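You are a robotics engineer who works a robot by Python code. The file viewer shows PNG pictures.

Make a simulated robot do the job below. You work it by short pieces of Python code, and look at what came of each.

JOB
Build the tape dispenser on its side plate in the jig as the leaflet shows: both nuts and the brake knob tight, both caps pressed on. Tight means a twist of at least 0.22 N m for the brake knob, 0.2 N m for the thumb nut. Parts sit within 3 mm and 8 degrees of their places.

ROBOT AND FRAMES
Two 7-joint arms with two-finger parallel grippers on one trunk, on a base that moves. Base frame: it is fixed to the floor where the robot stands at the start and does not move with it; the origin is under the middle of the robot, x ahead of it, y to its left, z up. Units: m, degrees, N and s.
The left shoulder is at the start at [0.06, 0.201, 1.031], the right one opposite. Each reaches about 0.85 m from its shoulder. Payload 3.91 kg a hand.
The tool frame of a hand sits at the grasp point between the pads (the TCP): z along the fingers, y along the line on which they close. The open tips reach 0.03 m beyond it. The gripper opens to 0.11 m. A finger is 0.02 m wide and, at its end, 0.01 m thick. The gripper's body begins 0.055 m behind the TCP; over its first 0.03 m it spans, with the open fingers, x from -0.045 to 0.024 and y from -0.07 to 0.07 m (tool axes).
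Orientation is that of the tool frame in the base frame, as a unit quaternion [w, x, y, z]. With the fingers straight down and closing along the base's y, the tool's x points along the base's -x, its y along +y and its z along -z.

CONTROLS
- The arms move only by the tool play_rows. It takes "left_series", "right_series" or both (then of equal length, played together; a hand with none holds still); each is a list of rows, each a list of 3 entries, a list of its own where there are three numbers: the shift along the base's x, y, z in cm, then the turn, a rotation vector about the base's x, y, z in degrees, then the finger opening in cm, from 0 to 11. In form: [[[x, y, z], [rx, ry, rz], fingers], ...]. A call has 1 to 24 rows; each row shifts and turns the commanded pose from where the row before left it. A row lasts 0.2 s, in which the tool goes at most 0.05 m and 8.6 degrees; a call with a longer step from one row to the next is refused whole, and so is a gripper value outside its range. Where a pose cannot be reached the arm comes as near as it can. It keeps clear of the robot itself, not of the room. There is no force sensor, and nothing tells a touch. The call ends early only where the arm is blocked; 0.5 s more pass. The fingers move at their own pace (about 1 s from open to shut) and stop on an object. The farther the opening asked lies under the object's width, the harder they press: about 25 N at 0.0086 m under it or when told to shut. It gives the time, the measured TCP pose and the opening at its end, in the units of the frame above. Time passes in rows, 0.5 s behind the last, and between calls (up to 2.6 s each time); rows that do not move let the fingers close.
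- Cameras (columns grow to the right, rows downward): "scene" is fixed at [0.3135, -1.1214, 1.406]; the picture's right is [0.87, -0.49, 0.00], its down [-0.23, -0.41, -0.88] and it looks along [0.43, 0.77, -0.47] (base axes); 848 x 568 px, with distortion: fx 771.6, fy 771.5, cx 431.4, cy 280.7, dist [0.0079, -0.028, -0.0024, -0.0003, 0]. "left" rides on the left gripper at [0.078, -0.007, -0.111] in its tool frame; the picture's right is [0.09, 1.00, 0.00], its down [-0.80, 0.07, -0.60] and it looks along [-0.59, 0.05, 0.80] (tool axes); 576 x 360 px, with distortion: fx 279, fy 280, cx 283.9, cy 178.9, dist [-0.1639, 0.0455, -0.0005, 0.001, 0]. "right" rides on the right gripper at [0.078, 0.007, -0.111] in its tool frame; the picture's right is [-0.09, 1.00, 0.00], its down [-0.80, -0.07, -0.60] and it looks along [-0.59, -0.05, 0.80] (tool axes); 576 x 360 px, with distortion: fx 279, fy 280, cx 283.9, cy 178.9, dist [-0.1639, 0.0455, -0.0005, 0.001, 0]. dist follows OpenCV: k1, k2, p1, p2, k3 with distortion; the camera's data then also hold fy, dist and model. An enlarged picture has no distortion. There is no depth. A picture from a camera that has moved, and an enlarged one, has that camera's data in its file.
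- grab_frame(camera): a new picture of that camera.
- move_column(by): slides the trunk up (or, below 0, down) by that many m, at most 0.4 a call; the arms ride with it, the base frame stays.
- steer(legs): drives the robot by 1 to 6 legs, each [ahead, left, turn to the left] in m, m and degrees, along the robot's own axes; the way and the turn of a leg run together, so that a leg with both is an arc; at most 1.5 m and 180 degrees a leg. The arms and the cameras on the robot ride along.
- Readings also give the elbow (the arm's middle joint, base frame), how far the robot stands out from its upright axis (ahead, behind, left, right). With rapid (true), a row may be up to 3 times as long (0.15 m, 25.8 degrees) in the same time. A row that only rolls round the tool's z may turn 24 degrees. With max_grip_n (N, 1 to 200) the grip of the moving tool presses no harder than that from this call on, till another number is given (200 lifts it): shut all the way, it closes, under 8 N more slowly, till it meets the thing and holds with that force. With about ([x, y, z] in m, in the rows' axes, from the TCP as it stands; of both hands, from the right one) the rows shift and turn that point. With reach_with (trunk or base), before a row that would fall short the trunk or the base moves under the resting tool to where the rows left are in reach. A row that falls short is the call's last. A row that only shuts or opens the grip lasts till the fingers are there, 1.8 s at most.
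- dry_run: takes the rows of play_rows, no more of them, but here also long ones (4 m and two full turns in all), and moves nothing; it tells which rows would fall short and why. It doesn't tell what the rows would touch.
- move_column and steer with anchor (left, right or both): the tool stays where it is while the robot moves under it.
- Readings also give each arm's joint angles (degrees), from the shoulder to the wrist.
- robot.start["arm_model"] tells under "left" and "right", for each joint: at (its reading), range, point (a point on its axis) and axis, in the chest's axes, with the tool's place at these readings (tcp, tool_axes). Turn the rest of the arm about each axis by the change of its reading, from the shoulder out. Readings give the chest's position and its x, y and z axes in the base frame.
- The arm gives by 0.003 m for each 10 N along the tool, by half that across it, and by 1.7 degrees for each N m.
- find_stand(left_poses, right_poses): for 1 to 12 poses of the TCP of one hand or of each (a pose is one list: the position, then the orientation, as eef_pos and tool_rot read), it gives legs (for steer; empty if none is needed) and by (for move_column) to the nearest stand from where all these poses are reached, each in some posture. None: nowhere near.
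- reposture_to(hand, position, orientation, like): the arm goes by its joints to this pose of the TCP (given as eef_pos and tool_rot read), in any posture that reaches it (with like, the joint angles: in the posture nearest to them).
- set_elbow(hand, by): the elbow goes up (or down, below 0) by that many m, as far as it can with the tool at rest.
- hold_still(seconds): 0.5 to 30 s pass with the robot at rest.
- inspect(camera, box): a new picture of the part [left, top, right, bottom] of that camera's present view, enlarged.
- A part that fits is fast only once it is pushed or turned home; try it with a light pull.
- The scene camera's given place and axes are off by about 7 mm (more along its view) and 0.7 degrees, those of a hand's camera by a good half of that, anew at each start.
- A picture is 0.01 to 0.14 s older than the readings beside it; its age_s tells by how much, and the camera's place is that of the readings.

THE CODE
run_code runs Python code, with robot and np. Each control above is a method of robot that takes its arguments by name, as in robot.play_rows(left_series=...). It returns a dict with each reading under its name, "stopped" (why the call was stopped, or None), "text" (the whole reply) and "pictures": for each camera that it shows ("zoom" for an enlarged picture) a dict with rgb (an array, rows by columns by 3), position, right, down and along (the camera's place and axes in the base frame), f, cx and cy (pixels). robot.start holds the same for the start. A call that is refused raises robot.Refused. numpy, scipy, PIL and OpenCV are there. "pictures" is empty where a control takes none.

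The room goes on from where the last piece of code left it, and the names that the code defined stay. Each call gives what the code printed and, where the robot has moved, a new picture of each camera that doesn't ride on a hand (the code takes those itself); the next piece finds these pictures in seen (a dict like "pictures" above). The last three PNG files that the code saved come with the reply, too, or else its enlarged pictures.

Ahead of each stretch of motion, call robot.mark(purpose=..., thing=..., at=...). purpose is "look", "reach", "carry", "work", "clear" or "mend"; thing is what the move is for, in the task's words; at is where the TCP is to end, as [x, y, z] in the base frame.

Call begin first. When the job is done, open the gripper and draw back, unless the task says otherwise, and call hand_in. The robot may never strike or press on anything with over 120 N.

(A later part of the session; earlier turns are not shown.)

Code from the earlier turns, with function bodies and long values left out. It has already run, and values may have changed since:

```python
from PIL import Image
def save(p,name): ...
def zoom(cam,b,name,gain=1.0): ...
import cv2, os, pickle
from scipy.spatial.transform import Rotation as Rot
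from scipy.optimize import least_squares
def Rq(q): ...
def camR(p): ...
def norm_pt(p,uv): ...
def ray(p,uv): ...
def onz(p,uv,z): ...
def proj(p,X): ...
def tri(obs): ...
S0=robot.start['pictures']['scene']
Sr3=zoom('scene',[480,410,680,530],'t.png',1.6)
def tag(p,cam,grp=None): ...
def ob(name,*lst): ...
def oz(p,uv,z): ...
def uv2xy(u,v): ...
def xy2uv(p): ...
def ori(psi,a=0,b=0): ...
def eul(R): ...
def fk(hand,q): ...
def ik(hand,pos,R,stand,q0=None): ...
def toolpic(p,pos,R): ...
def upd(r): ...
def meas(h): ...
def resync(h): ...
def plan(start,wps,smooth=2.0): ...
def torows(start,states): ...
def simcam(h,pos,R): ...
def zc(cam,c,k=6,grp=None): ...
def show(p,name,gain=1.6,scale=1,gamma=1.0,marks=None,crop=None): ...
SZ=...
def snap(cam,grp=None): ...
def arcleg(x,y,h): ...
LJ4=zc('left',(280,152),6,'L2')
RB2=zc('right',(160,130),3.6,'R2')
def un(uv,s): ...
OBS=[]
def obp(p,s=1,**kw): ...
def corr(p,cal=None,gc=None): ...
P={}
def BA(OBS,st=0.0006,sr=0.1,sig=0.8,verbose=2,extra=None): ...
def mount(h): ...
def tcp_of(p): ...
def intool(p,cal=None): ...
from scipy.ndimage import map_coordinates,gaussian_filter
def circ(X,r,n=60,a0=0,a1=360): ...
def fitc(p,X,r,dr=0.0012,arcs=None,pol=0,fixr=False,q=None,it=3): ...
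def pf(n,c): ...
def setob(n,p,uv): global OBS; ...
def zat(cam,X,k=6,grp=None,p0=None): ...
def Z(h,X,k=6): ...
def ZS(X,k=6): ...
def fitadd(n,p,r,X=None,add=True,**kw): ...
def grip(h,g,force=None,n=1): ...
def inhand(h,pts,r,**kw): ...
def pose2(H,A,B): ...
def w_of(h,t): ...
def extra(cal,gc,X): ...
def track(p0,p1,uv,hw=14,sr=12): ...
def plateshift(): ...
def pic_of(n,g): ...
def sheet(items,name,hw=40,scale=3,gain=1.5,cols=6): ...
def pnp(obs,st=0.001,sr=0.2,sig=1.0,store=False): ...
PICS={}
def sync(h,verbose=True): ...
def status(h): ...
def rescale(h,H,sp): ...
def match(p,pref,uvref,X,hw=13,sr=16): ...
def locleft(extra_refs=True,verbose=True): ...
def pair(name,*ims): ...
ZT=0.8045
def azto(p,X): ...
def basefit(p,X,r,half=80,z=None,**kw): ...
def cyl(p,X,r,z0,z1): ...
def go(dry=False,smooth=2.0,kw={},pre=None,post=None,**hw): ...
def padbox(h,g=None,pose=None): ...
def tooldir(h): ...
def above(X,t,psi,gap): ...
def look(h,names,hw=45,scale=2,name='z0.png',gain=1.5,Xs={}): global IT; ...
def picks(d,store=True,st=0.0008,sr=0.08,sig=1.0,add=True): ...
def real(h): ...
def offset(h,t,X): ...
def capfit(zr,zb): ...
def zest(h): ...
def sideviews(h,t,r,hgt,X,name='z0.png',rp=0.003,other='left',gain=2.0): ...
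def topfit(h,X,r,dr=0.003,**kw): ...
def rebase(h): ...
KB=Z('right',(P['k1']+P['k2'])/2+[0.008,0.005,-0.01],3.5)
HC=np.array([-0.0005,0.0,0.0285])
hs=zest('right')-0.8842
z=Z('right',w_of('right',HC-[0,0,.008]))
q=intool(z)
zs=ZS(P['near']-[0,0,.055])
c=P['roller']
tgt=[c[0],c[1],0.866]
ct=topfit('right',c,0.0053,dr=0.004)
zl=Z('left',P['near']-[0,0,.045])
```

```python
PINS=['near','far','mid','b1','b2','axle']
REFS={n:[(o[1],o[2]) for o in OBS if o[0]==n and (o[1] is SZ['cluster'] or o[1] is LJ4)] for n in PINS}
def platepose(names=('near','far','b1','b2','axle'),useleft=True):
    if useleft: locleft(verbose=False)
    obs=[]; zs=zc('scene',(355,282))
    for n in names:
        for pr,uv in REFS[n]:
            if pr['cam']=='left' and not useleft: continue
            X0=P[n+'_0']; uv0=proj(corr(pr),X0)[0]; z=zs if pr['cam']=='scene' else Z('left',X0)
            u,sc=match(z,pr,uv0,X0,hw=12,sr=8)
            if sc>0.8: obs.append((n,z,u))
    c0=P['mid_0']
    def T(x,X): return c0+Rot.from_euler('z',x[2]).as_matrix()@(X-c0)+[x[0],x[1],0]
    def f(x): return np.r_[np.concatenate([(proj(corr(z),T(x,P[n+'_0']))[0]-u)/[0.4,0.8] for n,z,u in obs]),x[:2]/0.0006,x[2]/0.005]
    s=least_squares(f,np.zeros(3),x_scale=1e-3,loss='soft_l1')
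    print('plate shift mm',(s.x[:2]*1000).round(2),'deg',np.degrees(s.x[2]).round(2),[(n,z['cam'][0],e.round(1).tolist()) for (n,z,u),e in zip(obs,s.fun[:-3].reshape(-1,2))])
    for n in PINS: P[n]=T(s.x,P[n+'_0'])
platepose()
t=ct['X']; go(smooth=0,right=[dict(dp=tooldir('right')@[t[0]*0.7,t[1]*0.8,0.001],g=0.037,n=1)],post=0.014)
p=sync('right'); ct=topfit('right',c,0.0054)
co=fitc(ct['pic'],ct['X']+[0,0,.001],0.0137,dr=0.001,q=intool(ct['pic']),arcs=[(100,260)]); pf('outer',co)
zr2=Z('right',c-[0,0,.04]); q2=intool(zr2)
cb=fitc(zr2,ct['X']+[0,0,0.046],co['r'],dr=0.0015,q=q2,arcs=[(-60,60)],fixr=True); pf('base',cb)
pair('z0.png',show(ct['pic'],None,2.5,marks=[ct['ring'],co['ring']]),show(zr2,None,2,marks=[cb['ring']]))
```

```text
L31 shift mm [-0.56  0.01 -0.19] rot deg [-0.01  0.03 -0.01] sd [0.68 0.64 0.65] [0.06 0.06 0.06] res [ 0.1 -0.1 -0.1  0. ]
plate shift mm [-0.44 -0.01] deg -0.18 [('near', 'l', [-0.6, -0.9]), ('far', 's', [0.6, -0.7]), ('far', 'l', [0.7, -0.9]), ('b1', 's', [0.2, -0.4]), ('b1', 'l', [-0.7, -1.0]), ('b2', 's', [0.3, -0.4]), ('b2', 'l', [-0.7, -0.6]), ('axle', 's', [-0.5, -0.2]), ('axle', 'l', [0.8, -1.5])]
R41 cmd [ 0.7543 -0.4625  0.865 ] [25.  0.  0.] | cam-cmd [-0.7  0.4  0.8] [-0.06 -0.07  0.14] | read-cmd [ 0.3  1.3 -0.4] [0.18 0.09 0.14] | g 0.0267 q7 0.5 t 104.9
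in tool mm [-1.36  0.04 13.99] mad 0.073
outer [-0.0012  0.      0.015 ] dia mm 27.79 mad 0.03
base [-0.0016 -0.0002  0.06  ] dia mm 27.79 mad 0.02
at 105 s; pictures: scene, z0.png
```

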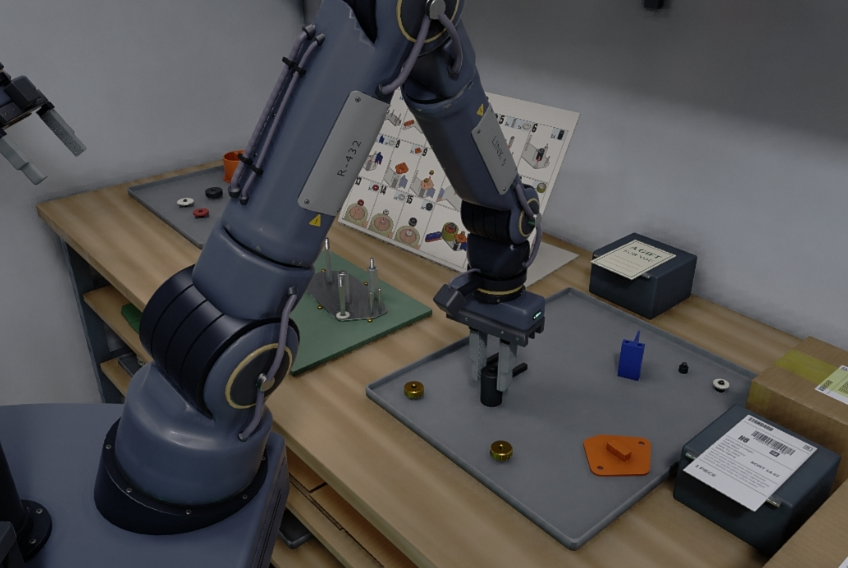

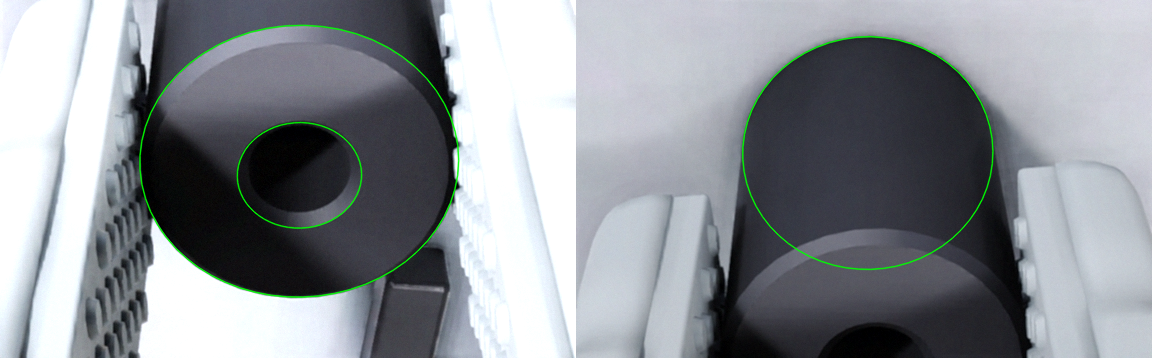

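```python
HC=np.array([-0.0013,-0.0001,0.061])
tgt=above(P['near'],HC,25,0.010); print(tgt)
robot.mark(purpose='carry',thing='roller',at=[tgt[0],tgt[1],0.880])
go(right=[dict(z=0.92,v=0.03),dict(p=[0.73,-0.39,0.975]),dict(p=[tgt[0],tgt[1],0.988]),dict(p=tgt,v=0.011)])
p=sync('right'); sync('left',False)
locleft(verbose=False)
def sidefit(h,t,r,hs,cams=('scene','left'),dr=0.0025,verbose=True):
    """sideways offset of an upright cylinder (in-hand point t = its bottom centre) in the side views, from its two silhouette edges at heights hs above the bottom"""
    a,R=real(h); B=a+R@t; A=[];b=[]; ims=[]
    for cam in cams:
        z=ZS(B) if cam=='scene' else Z(cam,B); q=corr(z); v=B-q['position']; n=np.cross(v,[0,0,1]); n/=np.linalg.norm(n)
        im=gaussian_filter(np.sqrt(z['rgb'].astype(float)),(0.8,0.8,0)); e=[]
        for sg in (-1,1):
            s=np.linspace(-dr,dr,101); pts=B+np.array(hs)[:,None,None]*[0,0,1]+(sg*r+s)[None,:,None]*n
            uv=proj(q,pts.reshape(-1,3)); vv=np.stack([map_coordinates(im[...,k],[uv[:,1],uv[:,0]],order=1,mode='nearest') for k in range(3)],1).reshape(len(hs),-1,3)
            m=np.linalg.norm(np.gradient(vv,axis=1),axis=2).mean(0); m=gaussian_filter(m,2); e.append(s[m.argmax()])
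        off=(e[0]+e[1])/2; A.append(n[:2]); b.append(off)
        if verbose: print(cam,'sideways mm',round(off*1000,2),'dia',round((2*r+e[1]-e[0])*1000,2),'dir',n[:2].round(2))
    dxy=np.linalg.lstsq(np.array(A),np.array(b),rcond=None)[0]; return B+[dxy[0],dxy[1],0]
B=sidefit('right',HC,0.014,np.linspace(0.003,0.02,12)); print('roller - stud mm',(B-P['near'])*1000)
sideviews('right',HC,0.014,0.02,P['near'],rp=0.002)
```

```text
[ 0.6632 -0.1942  0.955 ]
R42 cmd [ 0.6632 -0.1942  0.955 ] [25.  0.  0.] | cam-cmd [ 0.2  1.1 -1. ] [-0.11 -0.17  0.04] | read-cmd [ 0.8  0.1 -1.1] [-0.04  0.11  0.02] | g 0.0266 q7 51.8 t 108.4
L32 shift mm [-0.51 -0.07 -0.23] rot deg [-0.02  0.04 -0.01] sd [0.68 0.64 0.65] [0.06 0.06 0.06] res [ 0.1 -0.1 -0.1  0.1]
scene sideways mm 0.18 dia 27.85 dir [ 0.93 -0.36]
left sideways mm 0.4 dia 27.5 dir [-0.61 -0.79]
roller - stud mm [0.3664 0.7257 9.001 ]
at 108 s; pictures: scene, z0.png
```

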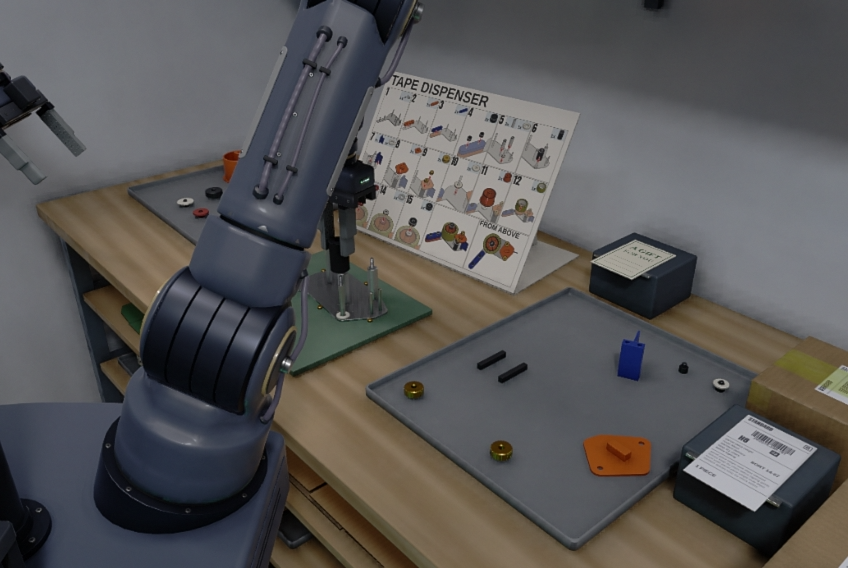

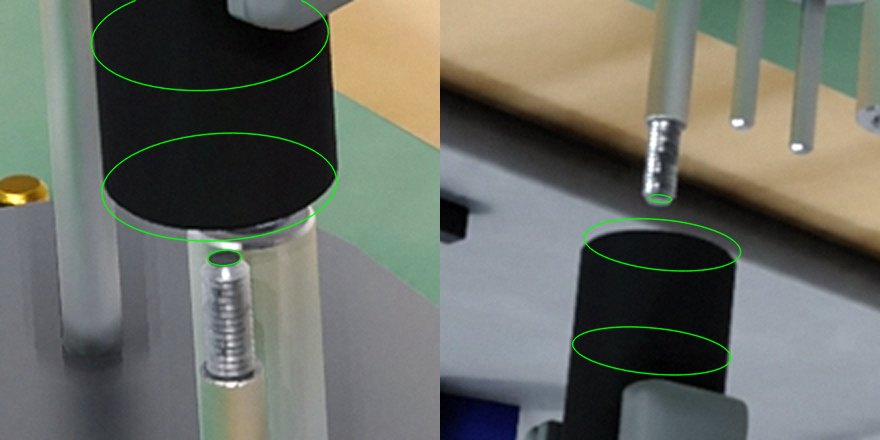

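```python
go(smooth=1.0,right=[dict(dp=[-0.0002,-0.0005,-0.008],v=0.006),dict(dp=[0,0,-0.024],v=0.005),dict(dp=[0,0,-0.0428],v=0.010)])
p=sync('right'); sync('left',False)
zr=Z('right',w_of('right',[0,0,0.014])); q=intool(zr); zs=ZS(P['near']-[0,0,.04]); zl=Z('left',P['near']-[0,0,.045])
pair('z0.png',show(zr,None,2.5,marks=[proj(q,circ([-0.00136,0.0,0.014],0.0054))]),show(zs,None,1.8,crop=[200,100,650,460]),show(zl,None,2))
```

```text
R43 cmd [ 0.663  -0.1947  0.8802] [25.  0.  0.] | cam-cmd [-1.5  1.4 -0.6] [-0.06 -0.04  0.04] | read-cmd [-0.6  1.7 -2. ] [-0.04  0.    0.  ] | g 0.0266 q7 55.2 t 111.1
at 111 s; pictures: scene, z0.png
```

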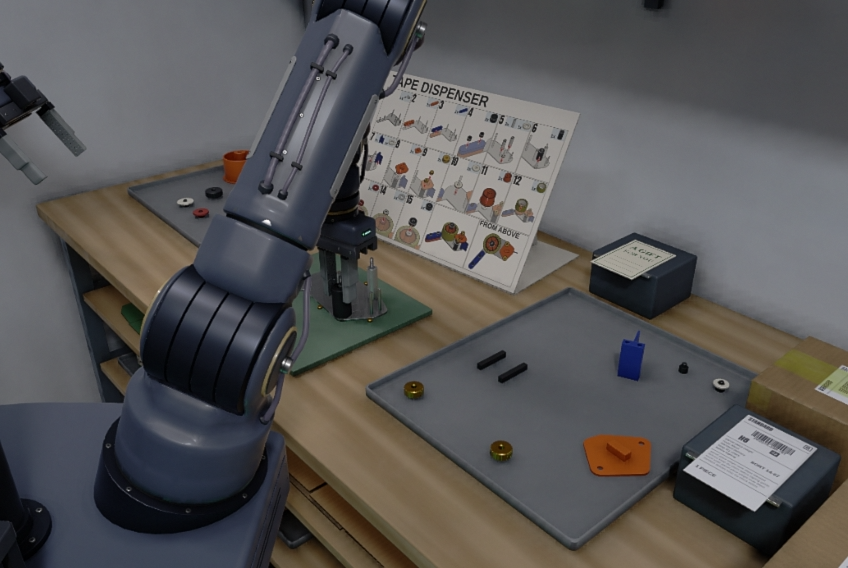

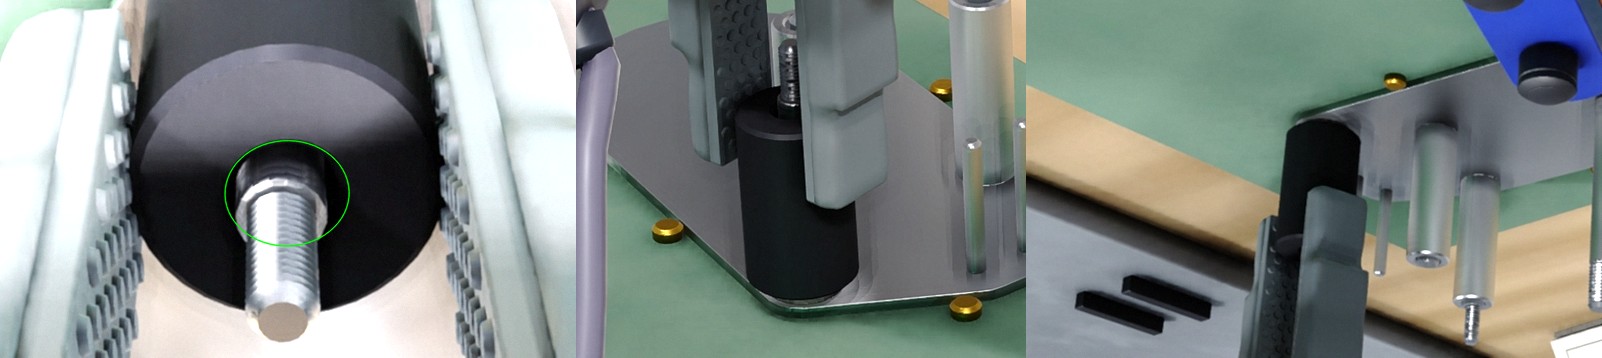

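```python
mk=[]
for n in ['k1','k2']:
    c_=fitc(KB,P[n],0.003,dr=0.002); c_=fitc(KB,c_['X'],c_['r'],dr=0.0008); pf(n,c_); mk.append(c_['ring'])
    for p_ in [RB2,SZ['far']]: pf('   ',fitc(p_,P[n],0.003,dr=0.001))
print(np.linalg.norm(P['k1']-P['k2']),np.linalg.norm(P['b1']-P['b2']))
show(KB,'z0.png',1.6,1.5,marks=mk)
```

```text
k1 [ 0.9422 -0.4973  0.857 ] dia mm 5.74 mad 0.023
    [ 0.9413 -0.4969  0.857 ] dia mm 5.55 mad 0.087
    [ 0.9413 -0.4968  0.857 ] dia mm 5.67 mad 0.063
k2 [ 0.9514 -0.51    0.857 ] dia mm 5.75 mad 0.021
    [ 0.9508 -0.5099  0.857 ] dia mm 5.59 mad 0.094
    [ 0.9508 -0.5097  0.857 ] dia mm 5.68 mad 0.064
0.015937808024437384 0.015895144911324474
at 111 s; pictures: z0.png
```

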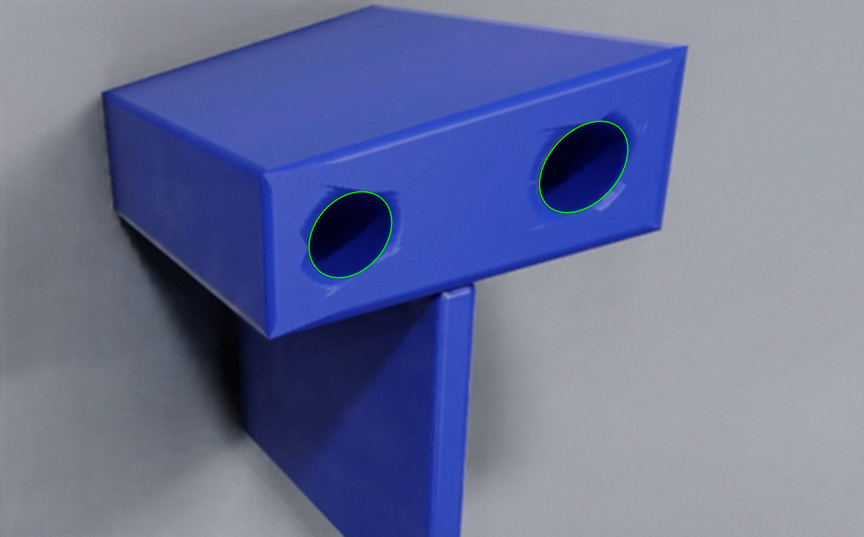

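```python
P['k1']=np.array([0.9416,-0.497,0.857]); P['k2']=np.array([0.951,-0.5099,0.857])
c=(P['k1']+P['k2'])/2; dd=P['k1']-P['k2']; psi=np.degrees(np.arctan2(dd[1],dd[0]))-90; print(psi)
tgt=[c[0],c[1],0.873]
robot.mark(purpose='reach',thing='blade holder',at=tgt)
go(pre=0.038,right=[dict(z=0.925,v=0.03),dict(p=[0.69,-0.225,0.945]),dict(p=[c[0]-0.012,c[1]+0.012,0.94],g=0.044,psi=psi),dict(p=[c[0],c[1],0.915]),dict(p=tgt,v=0.014)])
p=sync('right'); sync('left',False)
cs=[topfit('right',P[n],0.00287,dr=0.004) for n in ['k1','k2']]
show(cs[0]['pic'],'z0.png',1.6,marks=[cs[0]['ring'],proj(intool(cs[0]['pic']),circ(cs[1]['X'],.00287))])
platepose(('near','far','b1','b2','axle'))
```

```text
36.08015621633757
R44 cmd [ 0.9463 -0.5035  0.873 ] [36.1  0.   0. ] | cam-cmd [ 2.3  1.5 -0.9] [-0.    0.04 -0.26] | read-cmd [ 1.2  1.  -1.6] [ 0.14  0.18 -0.18] | g 0.0435 q7 -24.8 t 115.2
in tool mm [ 2.93  7.21 15.04] mad 0.034
in tool mm [ 3.02 -8.64 15.04] mad 0.033
L34 shift mm [-0.58 -0.12  0.03] rot deg [-0.01  0.02 -0.02] sd [0.68 0.64 0.64] [0.06 0.06 0.06] res [ 0.1 -0.  -0.1  0. ]
plate shift mm [-0.68  0.89] deg 0.06 [('near', 'l', [-1.1, -1.1]), ('far', 'l', [0.7, -1.4]), ('b1', 's', [0.5, -0.3]), ('b2', 's', [0.2, -0.2]), ('b2', 'l', [-1.8, -1.0]), ('axle', 'l', [0.9, -1.4])]
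at 115 s; pictures: scene, z0.png
```

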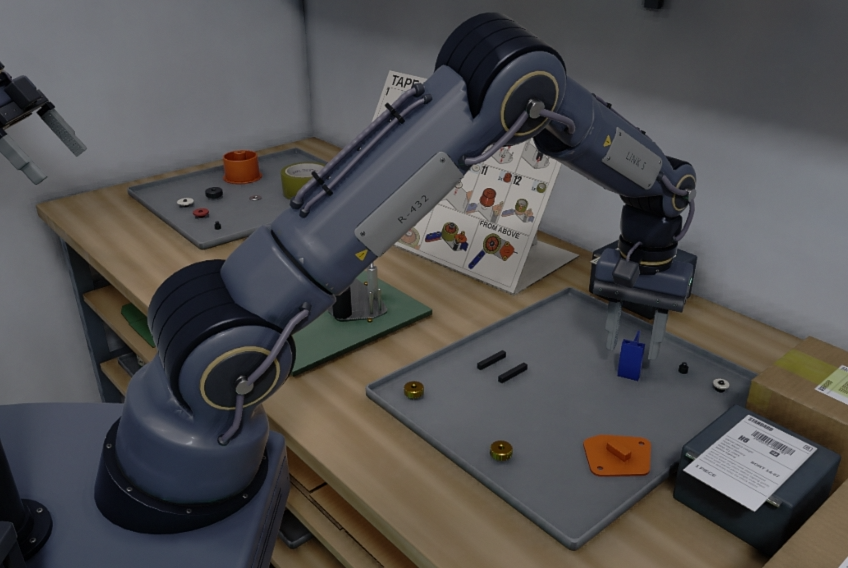

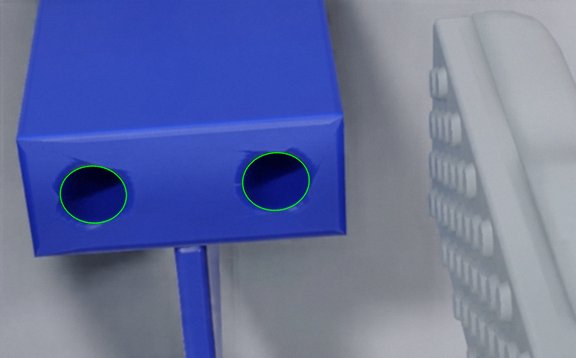

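```python
go(smooth=0,right=[dict(dp=tooldir('right')@[0.0016,-0.0006,0],g=0.036,n=1)],post=0.013)
p=sync('right'); cs=[topfit('right',P[n],0.00287,dr=0.004) for n in ['k1','k2']]
H=[c_['X'] for c_ in cs]; print(np.linalg.norm(H[0]-H[1]))
z1=Z('right',c,5); z2=Z('right',c-[0,0,.045],5); q1=intool(z1); q2=intool(z2)
m=(H[0]+H[1])/2
def rect(m,z,hx=0.005,hy=0.0135): return np.array([[m[0]+a*hx,m[1]+b*hy,z] for a,b in [(1,1),(1,-1),(-1,-1),(-1,1),(1,1)]])
pair('z0.png',show(z1,None,1.8,marks=[proj(q1,rect(m,m[2]))]),show(z2,None,1.8,marks=[proj(q2,rect(m,m[2]+0.0525))]))
```

```text
R45 cmd [ 0.9454 -0.5049  0.873 ] [36.1  0.   0. ] | cam-cmd [ 0.1  2.4 -1.4] [ 0.15  0.14 -0.16] | read-cmd [ 0.4  2.3 -1.1] [ 0.14  0.29 -0.15] | g 0.0275 q7 -25.0 t 116.1
in tool mm [-0.13  7.92 15.07] mad 0.061
in tool mm [-0.05 -7.99 15.07] mad 0.055
0.01591673774399629
at 116 s; pictures: scene, z0.png
```

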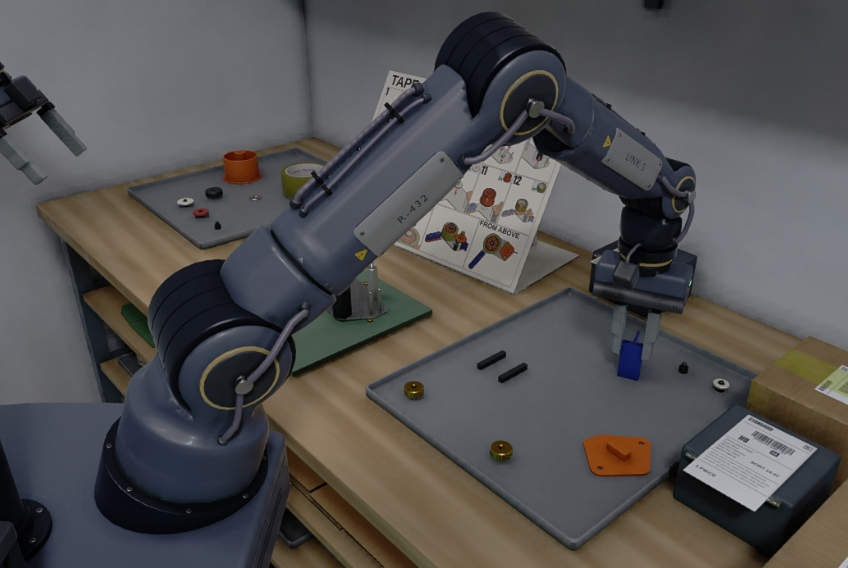

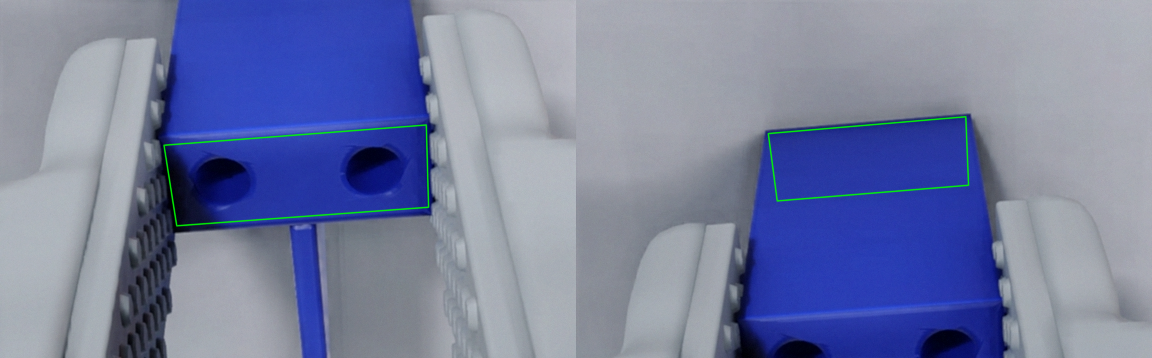

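```python
HB=[np.array([h_[0]-0.00035,h_[1],0.0676]) for h_ in H]
xy,psi=pose2(HB,P['b2'],P['b1']); print(xy,psi)
tgt=[*xy,0.8525+0.016+0.0676]
robot.mark(purpose='carry',thing='blade holder',at=[*xy,0.8835])
w=[dict(z=0.92,v=0.03),dict(p=[0.90,-0.445,0.965],psi=10),dict(p=[*xy,0.972],psi=psi),dict(p=tgt,v=0.011)]
go(dry=True,right=w); go(right=w)
p=sync('right'); sync('left',False)
look('right',['b1','b2','mid','near','far','br5','br4','nut1'],hw=40,name='z1.png'); show(p,'z0.png',1.3)
```

```text
[ 0.713  -0.2041] -76.95751743164145
21 rows; every row is in reach
R46 cmd [ 0.713  -0.2041  0.9361] [-77.   0.   0.] | cam-cmd [-0.3  2.1 -2. ] [ 0.04 -0.2   0.13] | read-cmd [-0.6  2.6 -2. ] [0.12 0.   0.  ] | g 0.0276 q7 140.3 t 120.6
tile 160 px; marks at 80
at 121 s; pictures: scene, z1.png, z0.png
```

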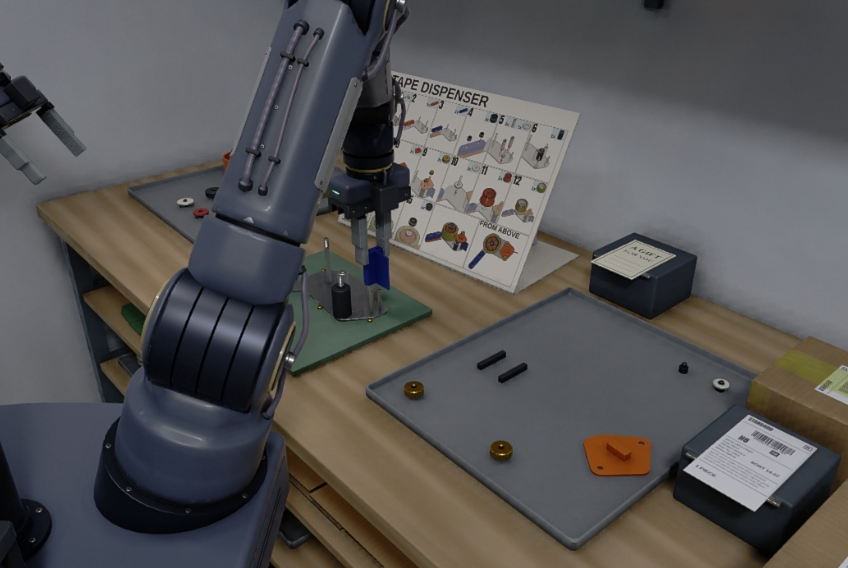

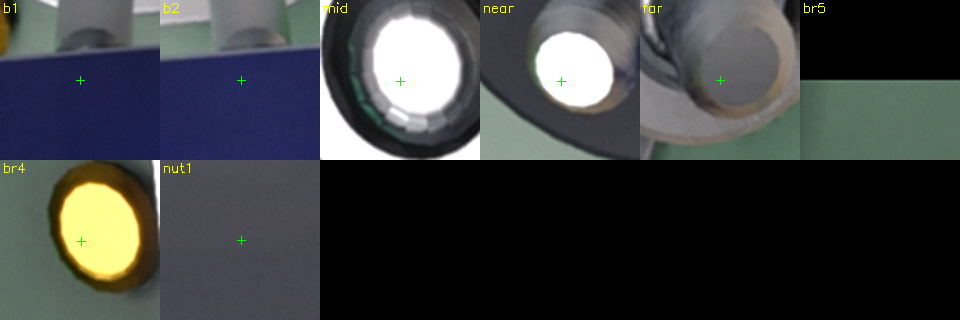

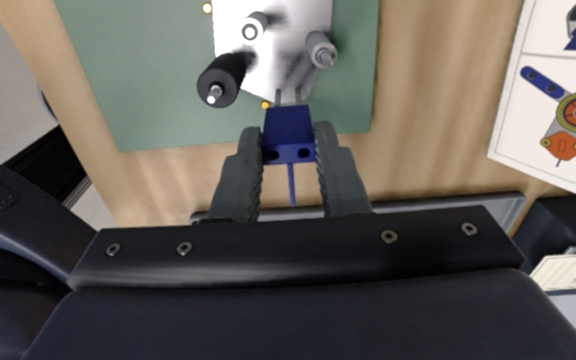

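```python
picks(dict(mid=(418,65),near=(574,70),far=(745,65),br4=(99,231),b1=(90,68),b2=(251,68)),add=False,st=0.001,sr=0.1)
d1=offset('right',HB[0],P['b2']); d2=offset('right',HB[1],P['b1'])
locleft(verbose=False); a,R=real('right'); mB=(HB[0]+HB[1])/2; ims=[]
for z in [ZS(P['b1']+[0,0,.015]),Z('left',P['b1']+[0,0,.015])]:
    q=corr(z); uv=proj(q,P['b1']+[0.005,0,.015])[0].astype(int)
    ims.append(show(z,None,2.2,2,marks=[proj(q,rect(mB,0.0676,.0059,.014)@R.T+a),proj(q,circ(P['b1'],.0012)),proj(q,circ(P['b2'],.0012))],crop=[uv[0]-130,uv[1]-110,uv[0]+130,uv[1]+110]))
Image.fromarray(np.hstack(ims)).save('z0.png')
```

```text
R46 shift mm [-0.9  -0.91  0.19] rot deg [0.04 0.01 0.1 ] sd [0.25 0.24 0.23] [0.07 0.07 0.06] res [ 2.   0.7  2.4  1.  -0.5  0.6  1.2 -1.7 -2.8  0.5 -2.2 -1.2]
real-cmd [-1.1  1.3 -1.9] [-76.82  -0.16   0.13] | part - target mm [-0.92  1.16 14.31]
real-cmd [-1.1  1.3 -1.9] [-76.82  -0.16   0.13] | part - target mm [-0.93  1.12 14.31]
L35 shift mm [-0.21 -0.42 -0.38] rot deg [-0.01  0.03 -0.02] sd [0.68 0.64 0.65] [0.06 0.06 0.06] res [-0.1 -0.   0.   0. ]
at 121 s; pictures: z0.png
```

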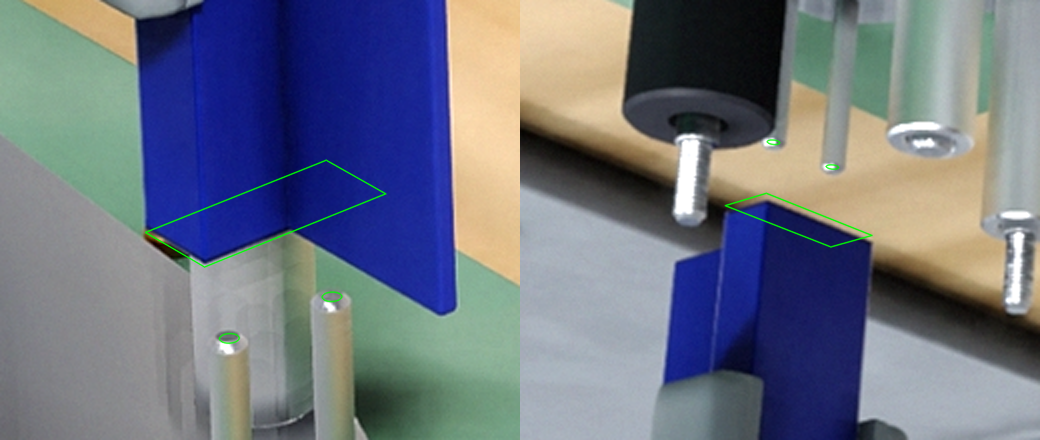

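```python
rebase('right')
go(smooth=1.0,right=[dict(dp=[0.0007,-0.0009,-0.0115],v=0.005)])
p=sync('right'); sync('left',False); locleft(verbose=False)
look('right',['mid','near','far','br4'],hw=40,name='z1.png')
def blockviews():
    a,R=real('right'); ims=[]
    for z in [ZS(P['b1']+[0,0,.005]),Z('left',P['b1']+[0,0,.005])]:
        q=corr(z); uv=proj(q,P['b1']+[0.005,0,.005])[0].astype(int)
        ims.append(show(z,None,2.2,2,marks=[proj(q,rect(mB,0.0676,.0059,.014)@R.T+a),proj(q,circ(P['b1'],.0012)),proj(q,circ(P['b2'],.0012))],crop=[uv[0]-130,uv[1]-110,uv[0]+130,uv[1]+110]))
    Image.fromarray(np.hstack(ims)).save('z0.png')
d1=offset('right',HB[0],P['b2']); blockviews()
```

```text
R47 cmd [ 0.7126 -0.2038  0.9227] [-77.   0.   0.] | cam-cmd [ 0.6 -0.1  1.1] [ 0.05 -0.16 -0.01] | read-cmd [ 1.9 -1.1  1.3] [ 0.19 -0.02  0.16] | g 0.0276 q7 140.0 t 121.8
L36 shift mm [-0.22 -0.44 -0.45] rot deg [-0.01  0.03 -0.02] sd [0.68 0.64 0.65] [0.06 0.06 0.06] res [-0.1 -0.1  0.   0. ]
tile 160 px; marks at 80
real-cmd [ 0.6 -0.1  1.1] [-76.91  -0.16  -0.01] | part - target mm [0.23 0.15 3.91]
at 122 s; pictures: scene, z1.png, z0.png
```

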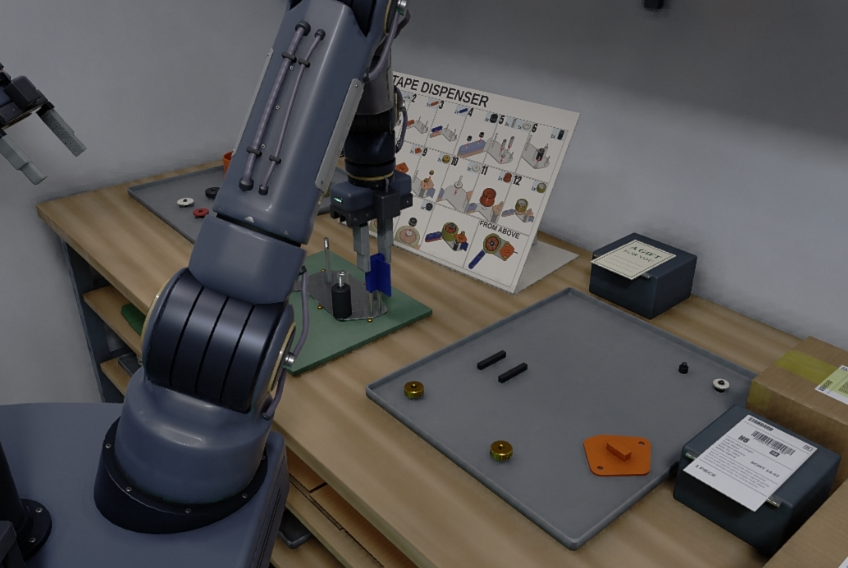

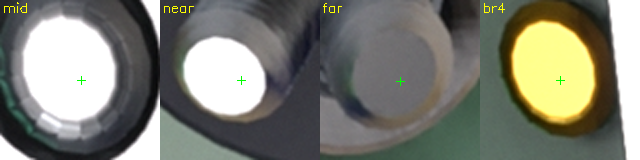

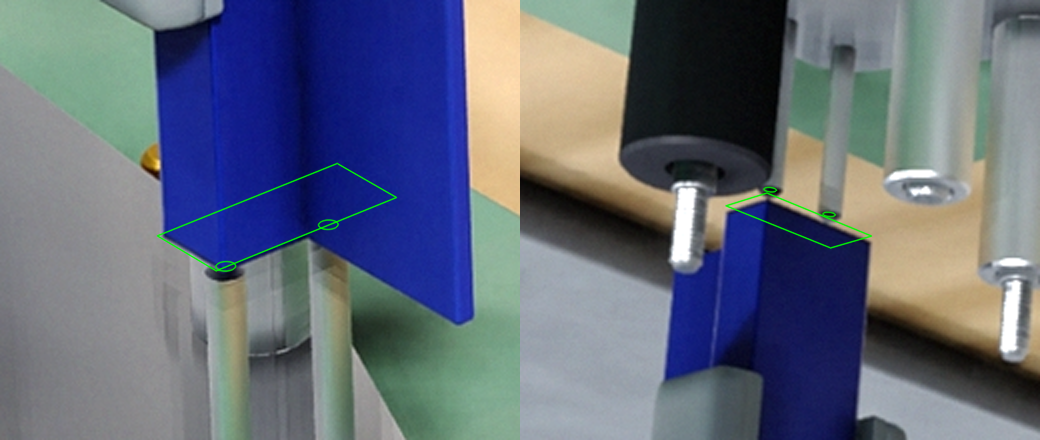

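```python
picks(dict(mid=(69,69),near=(223,77),far=(393,70),br4=(553,71)),add=False,st=0.001,sr=0.1)
d=offset('right',HB[0],P['b2']); rebase('right'); dz=d[2]+0.8525-0.8159+0.0005
go(smooth=1.0,right=[dict(dp=[-0.5*d[0],-0.5*d[1],-0.003],v=0.003),dict(dp=[0,0,-0.009],v=0.004),dict(dp=[0,0,-(dz-0.012)],v=0.008)])
p=sync('right'); sync('left',False)
z1=Z('right',w_of('right',m),5); zs=ZS(P['b1']-[0,0,.01]); zl=Z('left',P['b1']-[0,0,.01])
pair('z0.png',show(z1,None,1.8,marks=[proj(intool(z1),rect(m,m[2],.0059,.014))]),show(zs,None,1.8,crop=[200,100,650,460]),show(zl,None,2))
```

```text
R47 shift mm [ 0.82 -0.65 -0.88] rot deg [ 0.04  0.09 -0.02] sd [0.24 0.24 0.25] [0.08 0.08 0.07] res [-0.3  0.3  1.2 -1.2  0.3  0.9 -1.5 -0. ]
real-cmd [ 1.2 -0.7  0.2] [-76.92  -0.1   -0.1 ] | part - target mm [ 0.75 -0.39  2.95]
R48 cmd [ 0.7134 -0.2042  0.8828] [-77.   0.   0.] | cam-cmd [-2.   1.1  0.5] [ 0.03 -0.29  0.11] | read-cmd [-1.2  0.6 -0.5] [ 0.19 -0.18  0.14] | g 0.0276 q7 141.9 t 123.8
at 124 s; pictures: scene, z0.png
```

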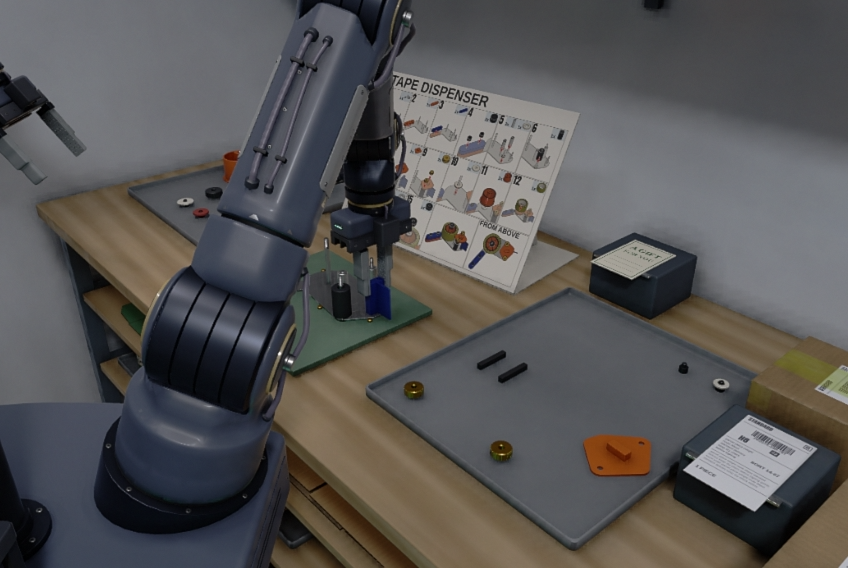

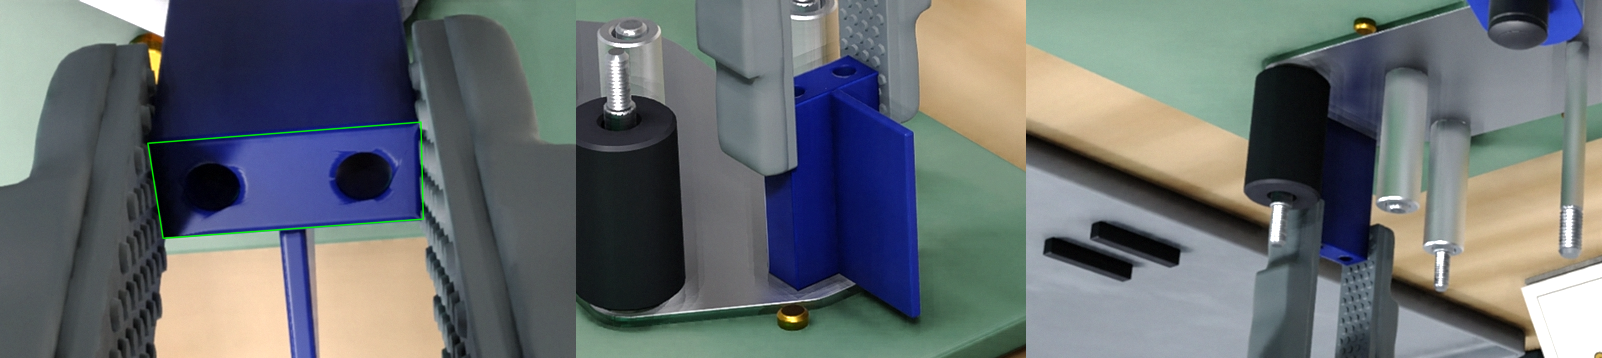

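```python
p34=PICS['R34']; f1=oz(p34,un((155,265),1.5),0.80); f2=oz(p34,un((92,0),1.5),0.80); print(f1,f2)
dl=(f1-f2)[:2]; dl/=np.linalg.norm(dl); nl=np.array([-dl[1],dl[0]]); print('w2 to box',(P['w2']-f1)[:2]@nl)
for uv in [(750,376),(803,337)]:
    o,d_=ray(corr(S0),uv); s_=((f1-o)[:2]@nl)/(d_[:2]@nl); print('box top',o+s_*d_)
```

```text
[ 1.0959 -0.642   0.8   ] [ 0.9864 -0.6628  0.8   ]
w2 to box 0.06960664990328765
box top [ 0.9653 -0.6668  0.9006]
box top [ 1.0786 -0.6453  0.9059]
at 124 s; pictures: none, as the robot has not moved
```

```python
zc_=ZT+0.003
cc=[fitc(SZ['cover'],oz(Sr3,uv,zc_),0.0035,dr=0.0015) for uv in [(509,276),(683,172)]]
for c_ in cc: pf('cover hole',c_)
dd=cc[1]['X']-cc[0]['X']; print('spacing',np.linalg.norm(dd),'dir',np.degrees(np.arctan2(dd[1],dd[0])),'studs',np.linalg.norm(P['far']-P['near']),np.degrees(np.arctan2(*(P['far']-P['near'])[[1,0]])))
show(SZ['cover'],'z0.png',1.6,marks=[c_['ring'] for c_ in cc])
# top view of the tray from the scene camera
def topview(p,c,z,half=0.06,n=480):
    g=np.linspace(half,-half,n); X=np.stack(np.meshgrid(g,g,indexing='ij'),-1).reshape(-1,2)+np.array(c[:2]); uv=proj(corr(p),np.c_[X,np.full(len(X),z)]).reshape(n,n,2).astype(np.float32)
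    return cv2.remap(p['rgb'],uv[...,0],uv[...,1],cv2.INTER_CUBIC)
cm=(cc[0]['X']+cc[1]['X'])/2; print(cm)
Lf=zc('scene',(497,250))
show(topview(SZ['cover'],cm,zc_),'z1.png',1.6)
```

```text
cover hole [ 0.7954 -0.6278  0.8075] dia mm 6.68 mad 0.046
cover hole [ 0.8654 -0.6176  0.8075] dia mm 6.64 mad 0.058
spacing 0.07079937085329567 dir 8.28887926351672 studs 0.07039694295219558 25.905295852035298
[ 0.8304 -0.6227  0.8075]
at 124 s; pictures: z0.png, z1.png
```

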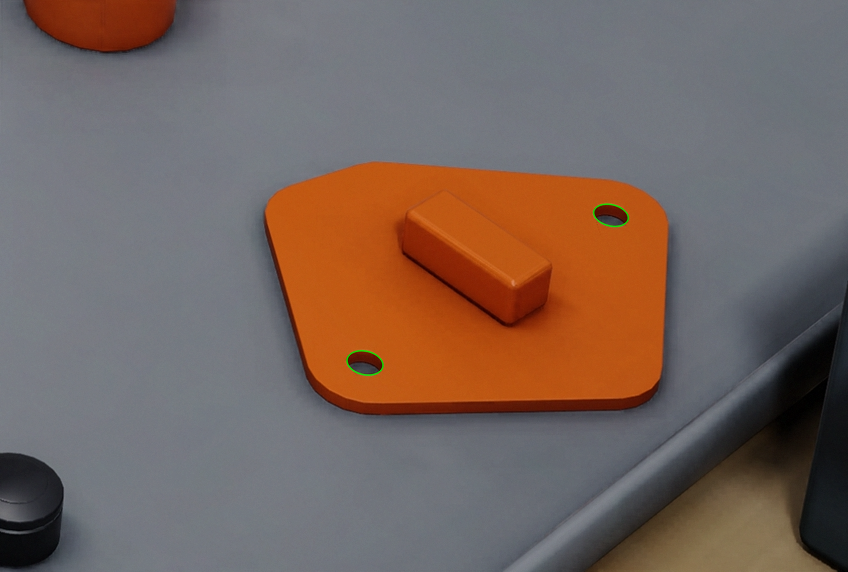

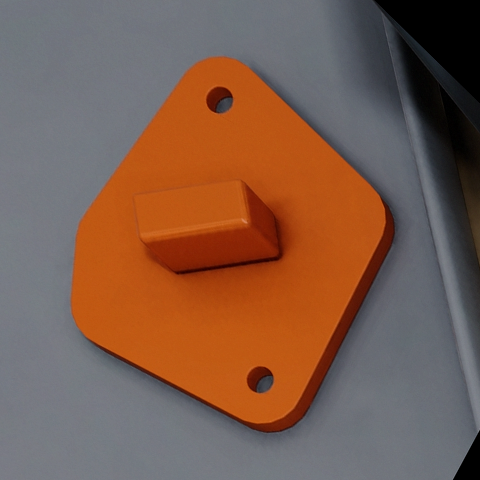

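```python
P['c1'],P['c2']=cc[0]['X'],cc[1]['X']
c=P['w2']; tgt=[c[0],c[1],0.8445]
robot.mark(purpose='reach',thing='second small washer',at=tgt)
w=[dict(z=0.925,v=0.03),dict(p=[0.74,-0.235,0.94]),dict(p=[c[0]-0.02,c[1]+0.025,0.945],g=0.034,psi=-78),dict(p=[c[0],c[1],0.90]),dict(p=tgt,v=0.014)]
go(dry=True,pre=0.035,right=w); go(pre=0.035,right=w)
p=sync('right'); sync('left',False)
ct=topfit('right',c,0.0099,pol=-1,arcs=[(90,270)],dr=0.004)
zs=ZS(c+[0,0,.01])
pair('z0.png',show(ct['pic'],None,1.2,marks=[ct['ring']]),show(zs,None,1.8,marks=[proj(corr(zs),b) for b in padbox('right')]+[proj(corr(zs),circ(c,.01))],crop=[200,100,700,460]))
platepose(('near','far','axle'))
```

```text
21 rows; every row is in reach
R49 cmd [ 1.0302 -0.5836  0.8445] [-78.   0.   0.] | cam-cmd [ 0.2 -0.  -1.3] [ 0.08  0.01 -0.06] | read-cmd [ 1.1 -0.5 -1.9] [ 0.09  0.09 -0.07] | g 0.0348 q7 71.2 t 128.8
in tool mm [ 1.09  0.09 27.9 ] mad 0.022
L38 shift mm [-0.74 -1.01 -0.58] rot deg [-0.02  0.05 -0.07] sd [0.9  0.68 0.73] [0.07 0.06 0.07] res [-0.1 -0. ]
plate shift mm [0.   0.16] deg -0.19 [('near', 'l', [-0.2, 0.7]), ('far', 'l', [0.3, -0.5]), ('axle', 'l', [-0.1, 0.0])]
at 129 s; pictures: scene, z0.png
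```

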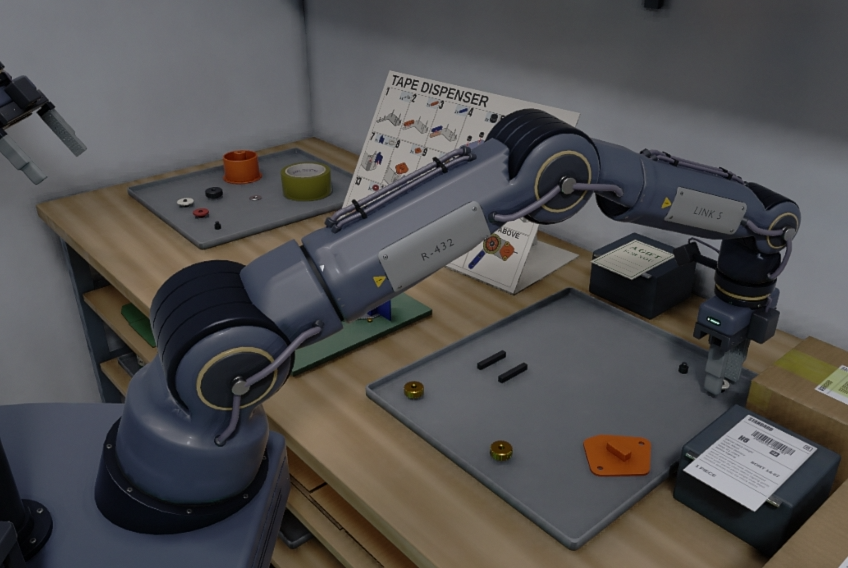

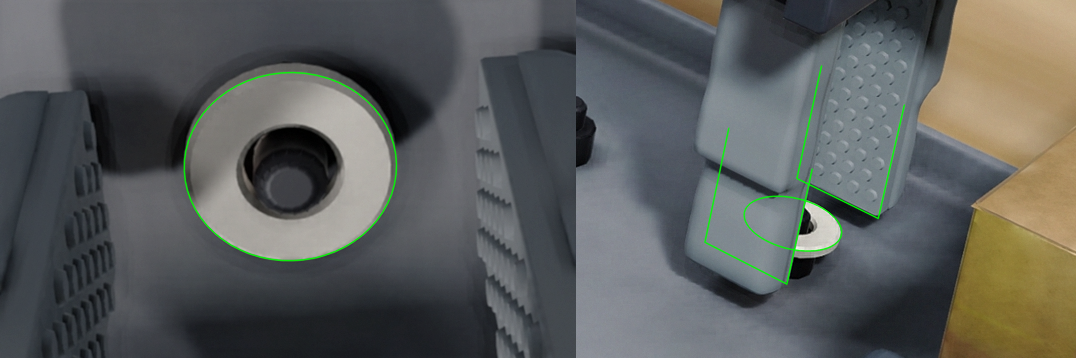

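```python
go(smooth=0,right=[dict(dp=[0,0,-0.0013],g=0.029,n=1)],post=0.008)
p=sync('right')
ct=topfit('right',c,0.0099,pol=-1,arcs=[(120,240)]); ci=fitc(ct['pic'],ct['X'],0.0045,dr=0.0008,q=intool(ct['pic'])); pf('bore',ci)
zs=ZS(c+[0,0,.01])
pair('z0.png',show(ct['pic'],None,1.4,marks=[ct['ring'],ci['ring']]),show(zs,None,1.8,2,crop=[300,220,560,400]))
```

```text
R50 cmd [ 1.0302 -0.5836  0.8432] [-78.   0.   0.] | cam-cmd [1.2 1.1 1. ] [ 0.1  -0.05 -0.09] | read-cmd [ 1.2  0.  -1.7] [ 0.09  0.09 -0.07] | g 0.0187 q7 71.2 t 129.7
in tool mm [ 0.96 -0.01 27.84] mad 0.024
bore [ 0.0009 -0.0001  0.0278] dia mm 9.02 mad 0.078
at 130 s; pictures: scene, z0.png
```

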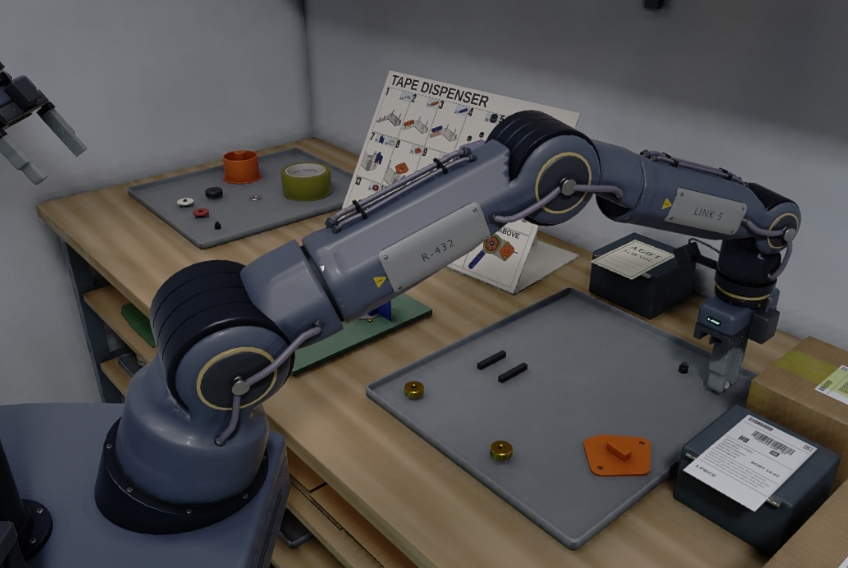

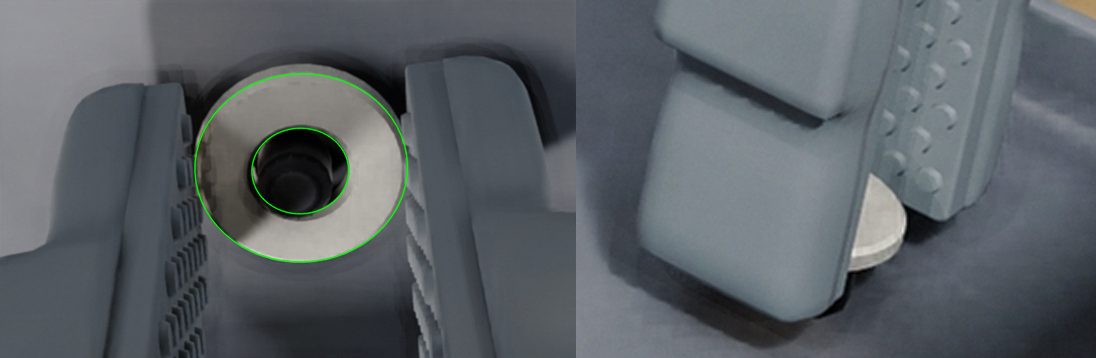

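```python
ct=fitc(ct['pic'],[0.0014,0,0.0269],0.0099,dr=0.001,q=intool(ct['pic']),pol=-1,arcs=[(120,240)],fixr=True); print(ct['X'])
HC=ct['X']+[0,0,0.0025]
tgt=above(P['near'],HC,-78,0.012); print(tgt)
robot.mark(purpose='carry',thing='second small washer',at=[tgt[0],tgt[1],0.896])
go(right=[dict(dp=[0,0,0.012],v=0.008),dict(z=0.905,v=0.035),dict(p=[0.985,-0.53,0.95]),dict(p=[tgt[0],tgt[1],0.958]),dict(p=tgt,v=0.011)])
p=sync('right'); sync('left',False)
look('right',['near','mid','far','br4','br6','cR'],hw=45,name='z1.png')
z=Z('right',w_of('right',HC)); q=intool(z); pair('z0.png',show(z,None,1.2,marks=[proj(q,circ(HC-[0,0,.0025],.0099))]),show(p,None,1.3))
```

```text
[ 0.0015 -0.      0.0269]
[ 0.6651 -0.1951  0.9254]
R51 cmd [ 0.6651 -0.1951  0.9254] [-78.   0.   0.] | cam-cmd [-1.3  1.6  0.4] [ 0.09 -0.14 -0.04] | read-cmd [-1.4  0.9 -1.3] [0.09 0.   0.  ] | g 0.0187 q7 150.0 t 134.2
tile 180 px; marks at 90
at 134 s; pictures: scene, z1.png, z0.png
```

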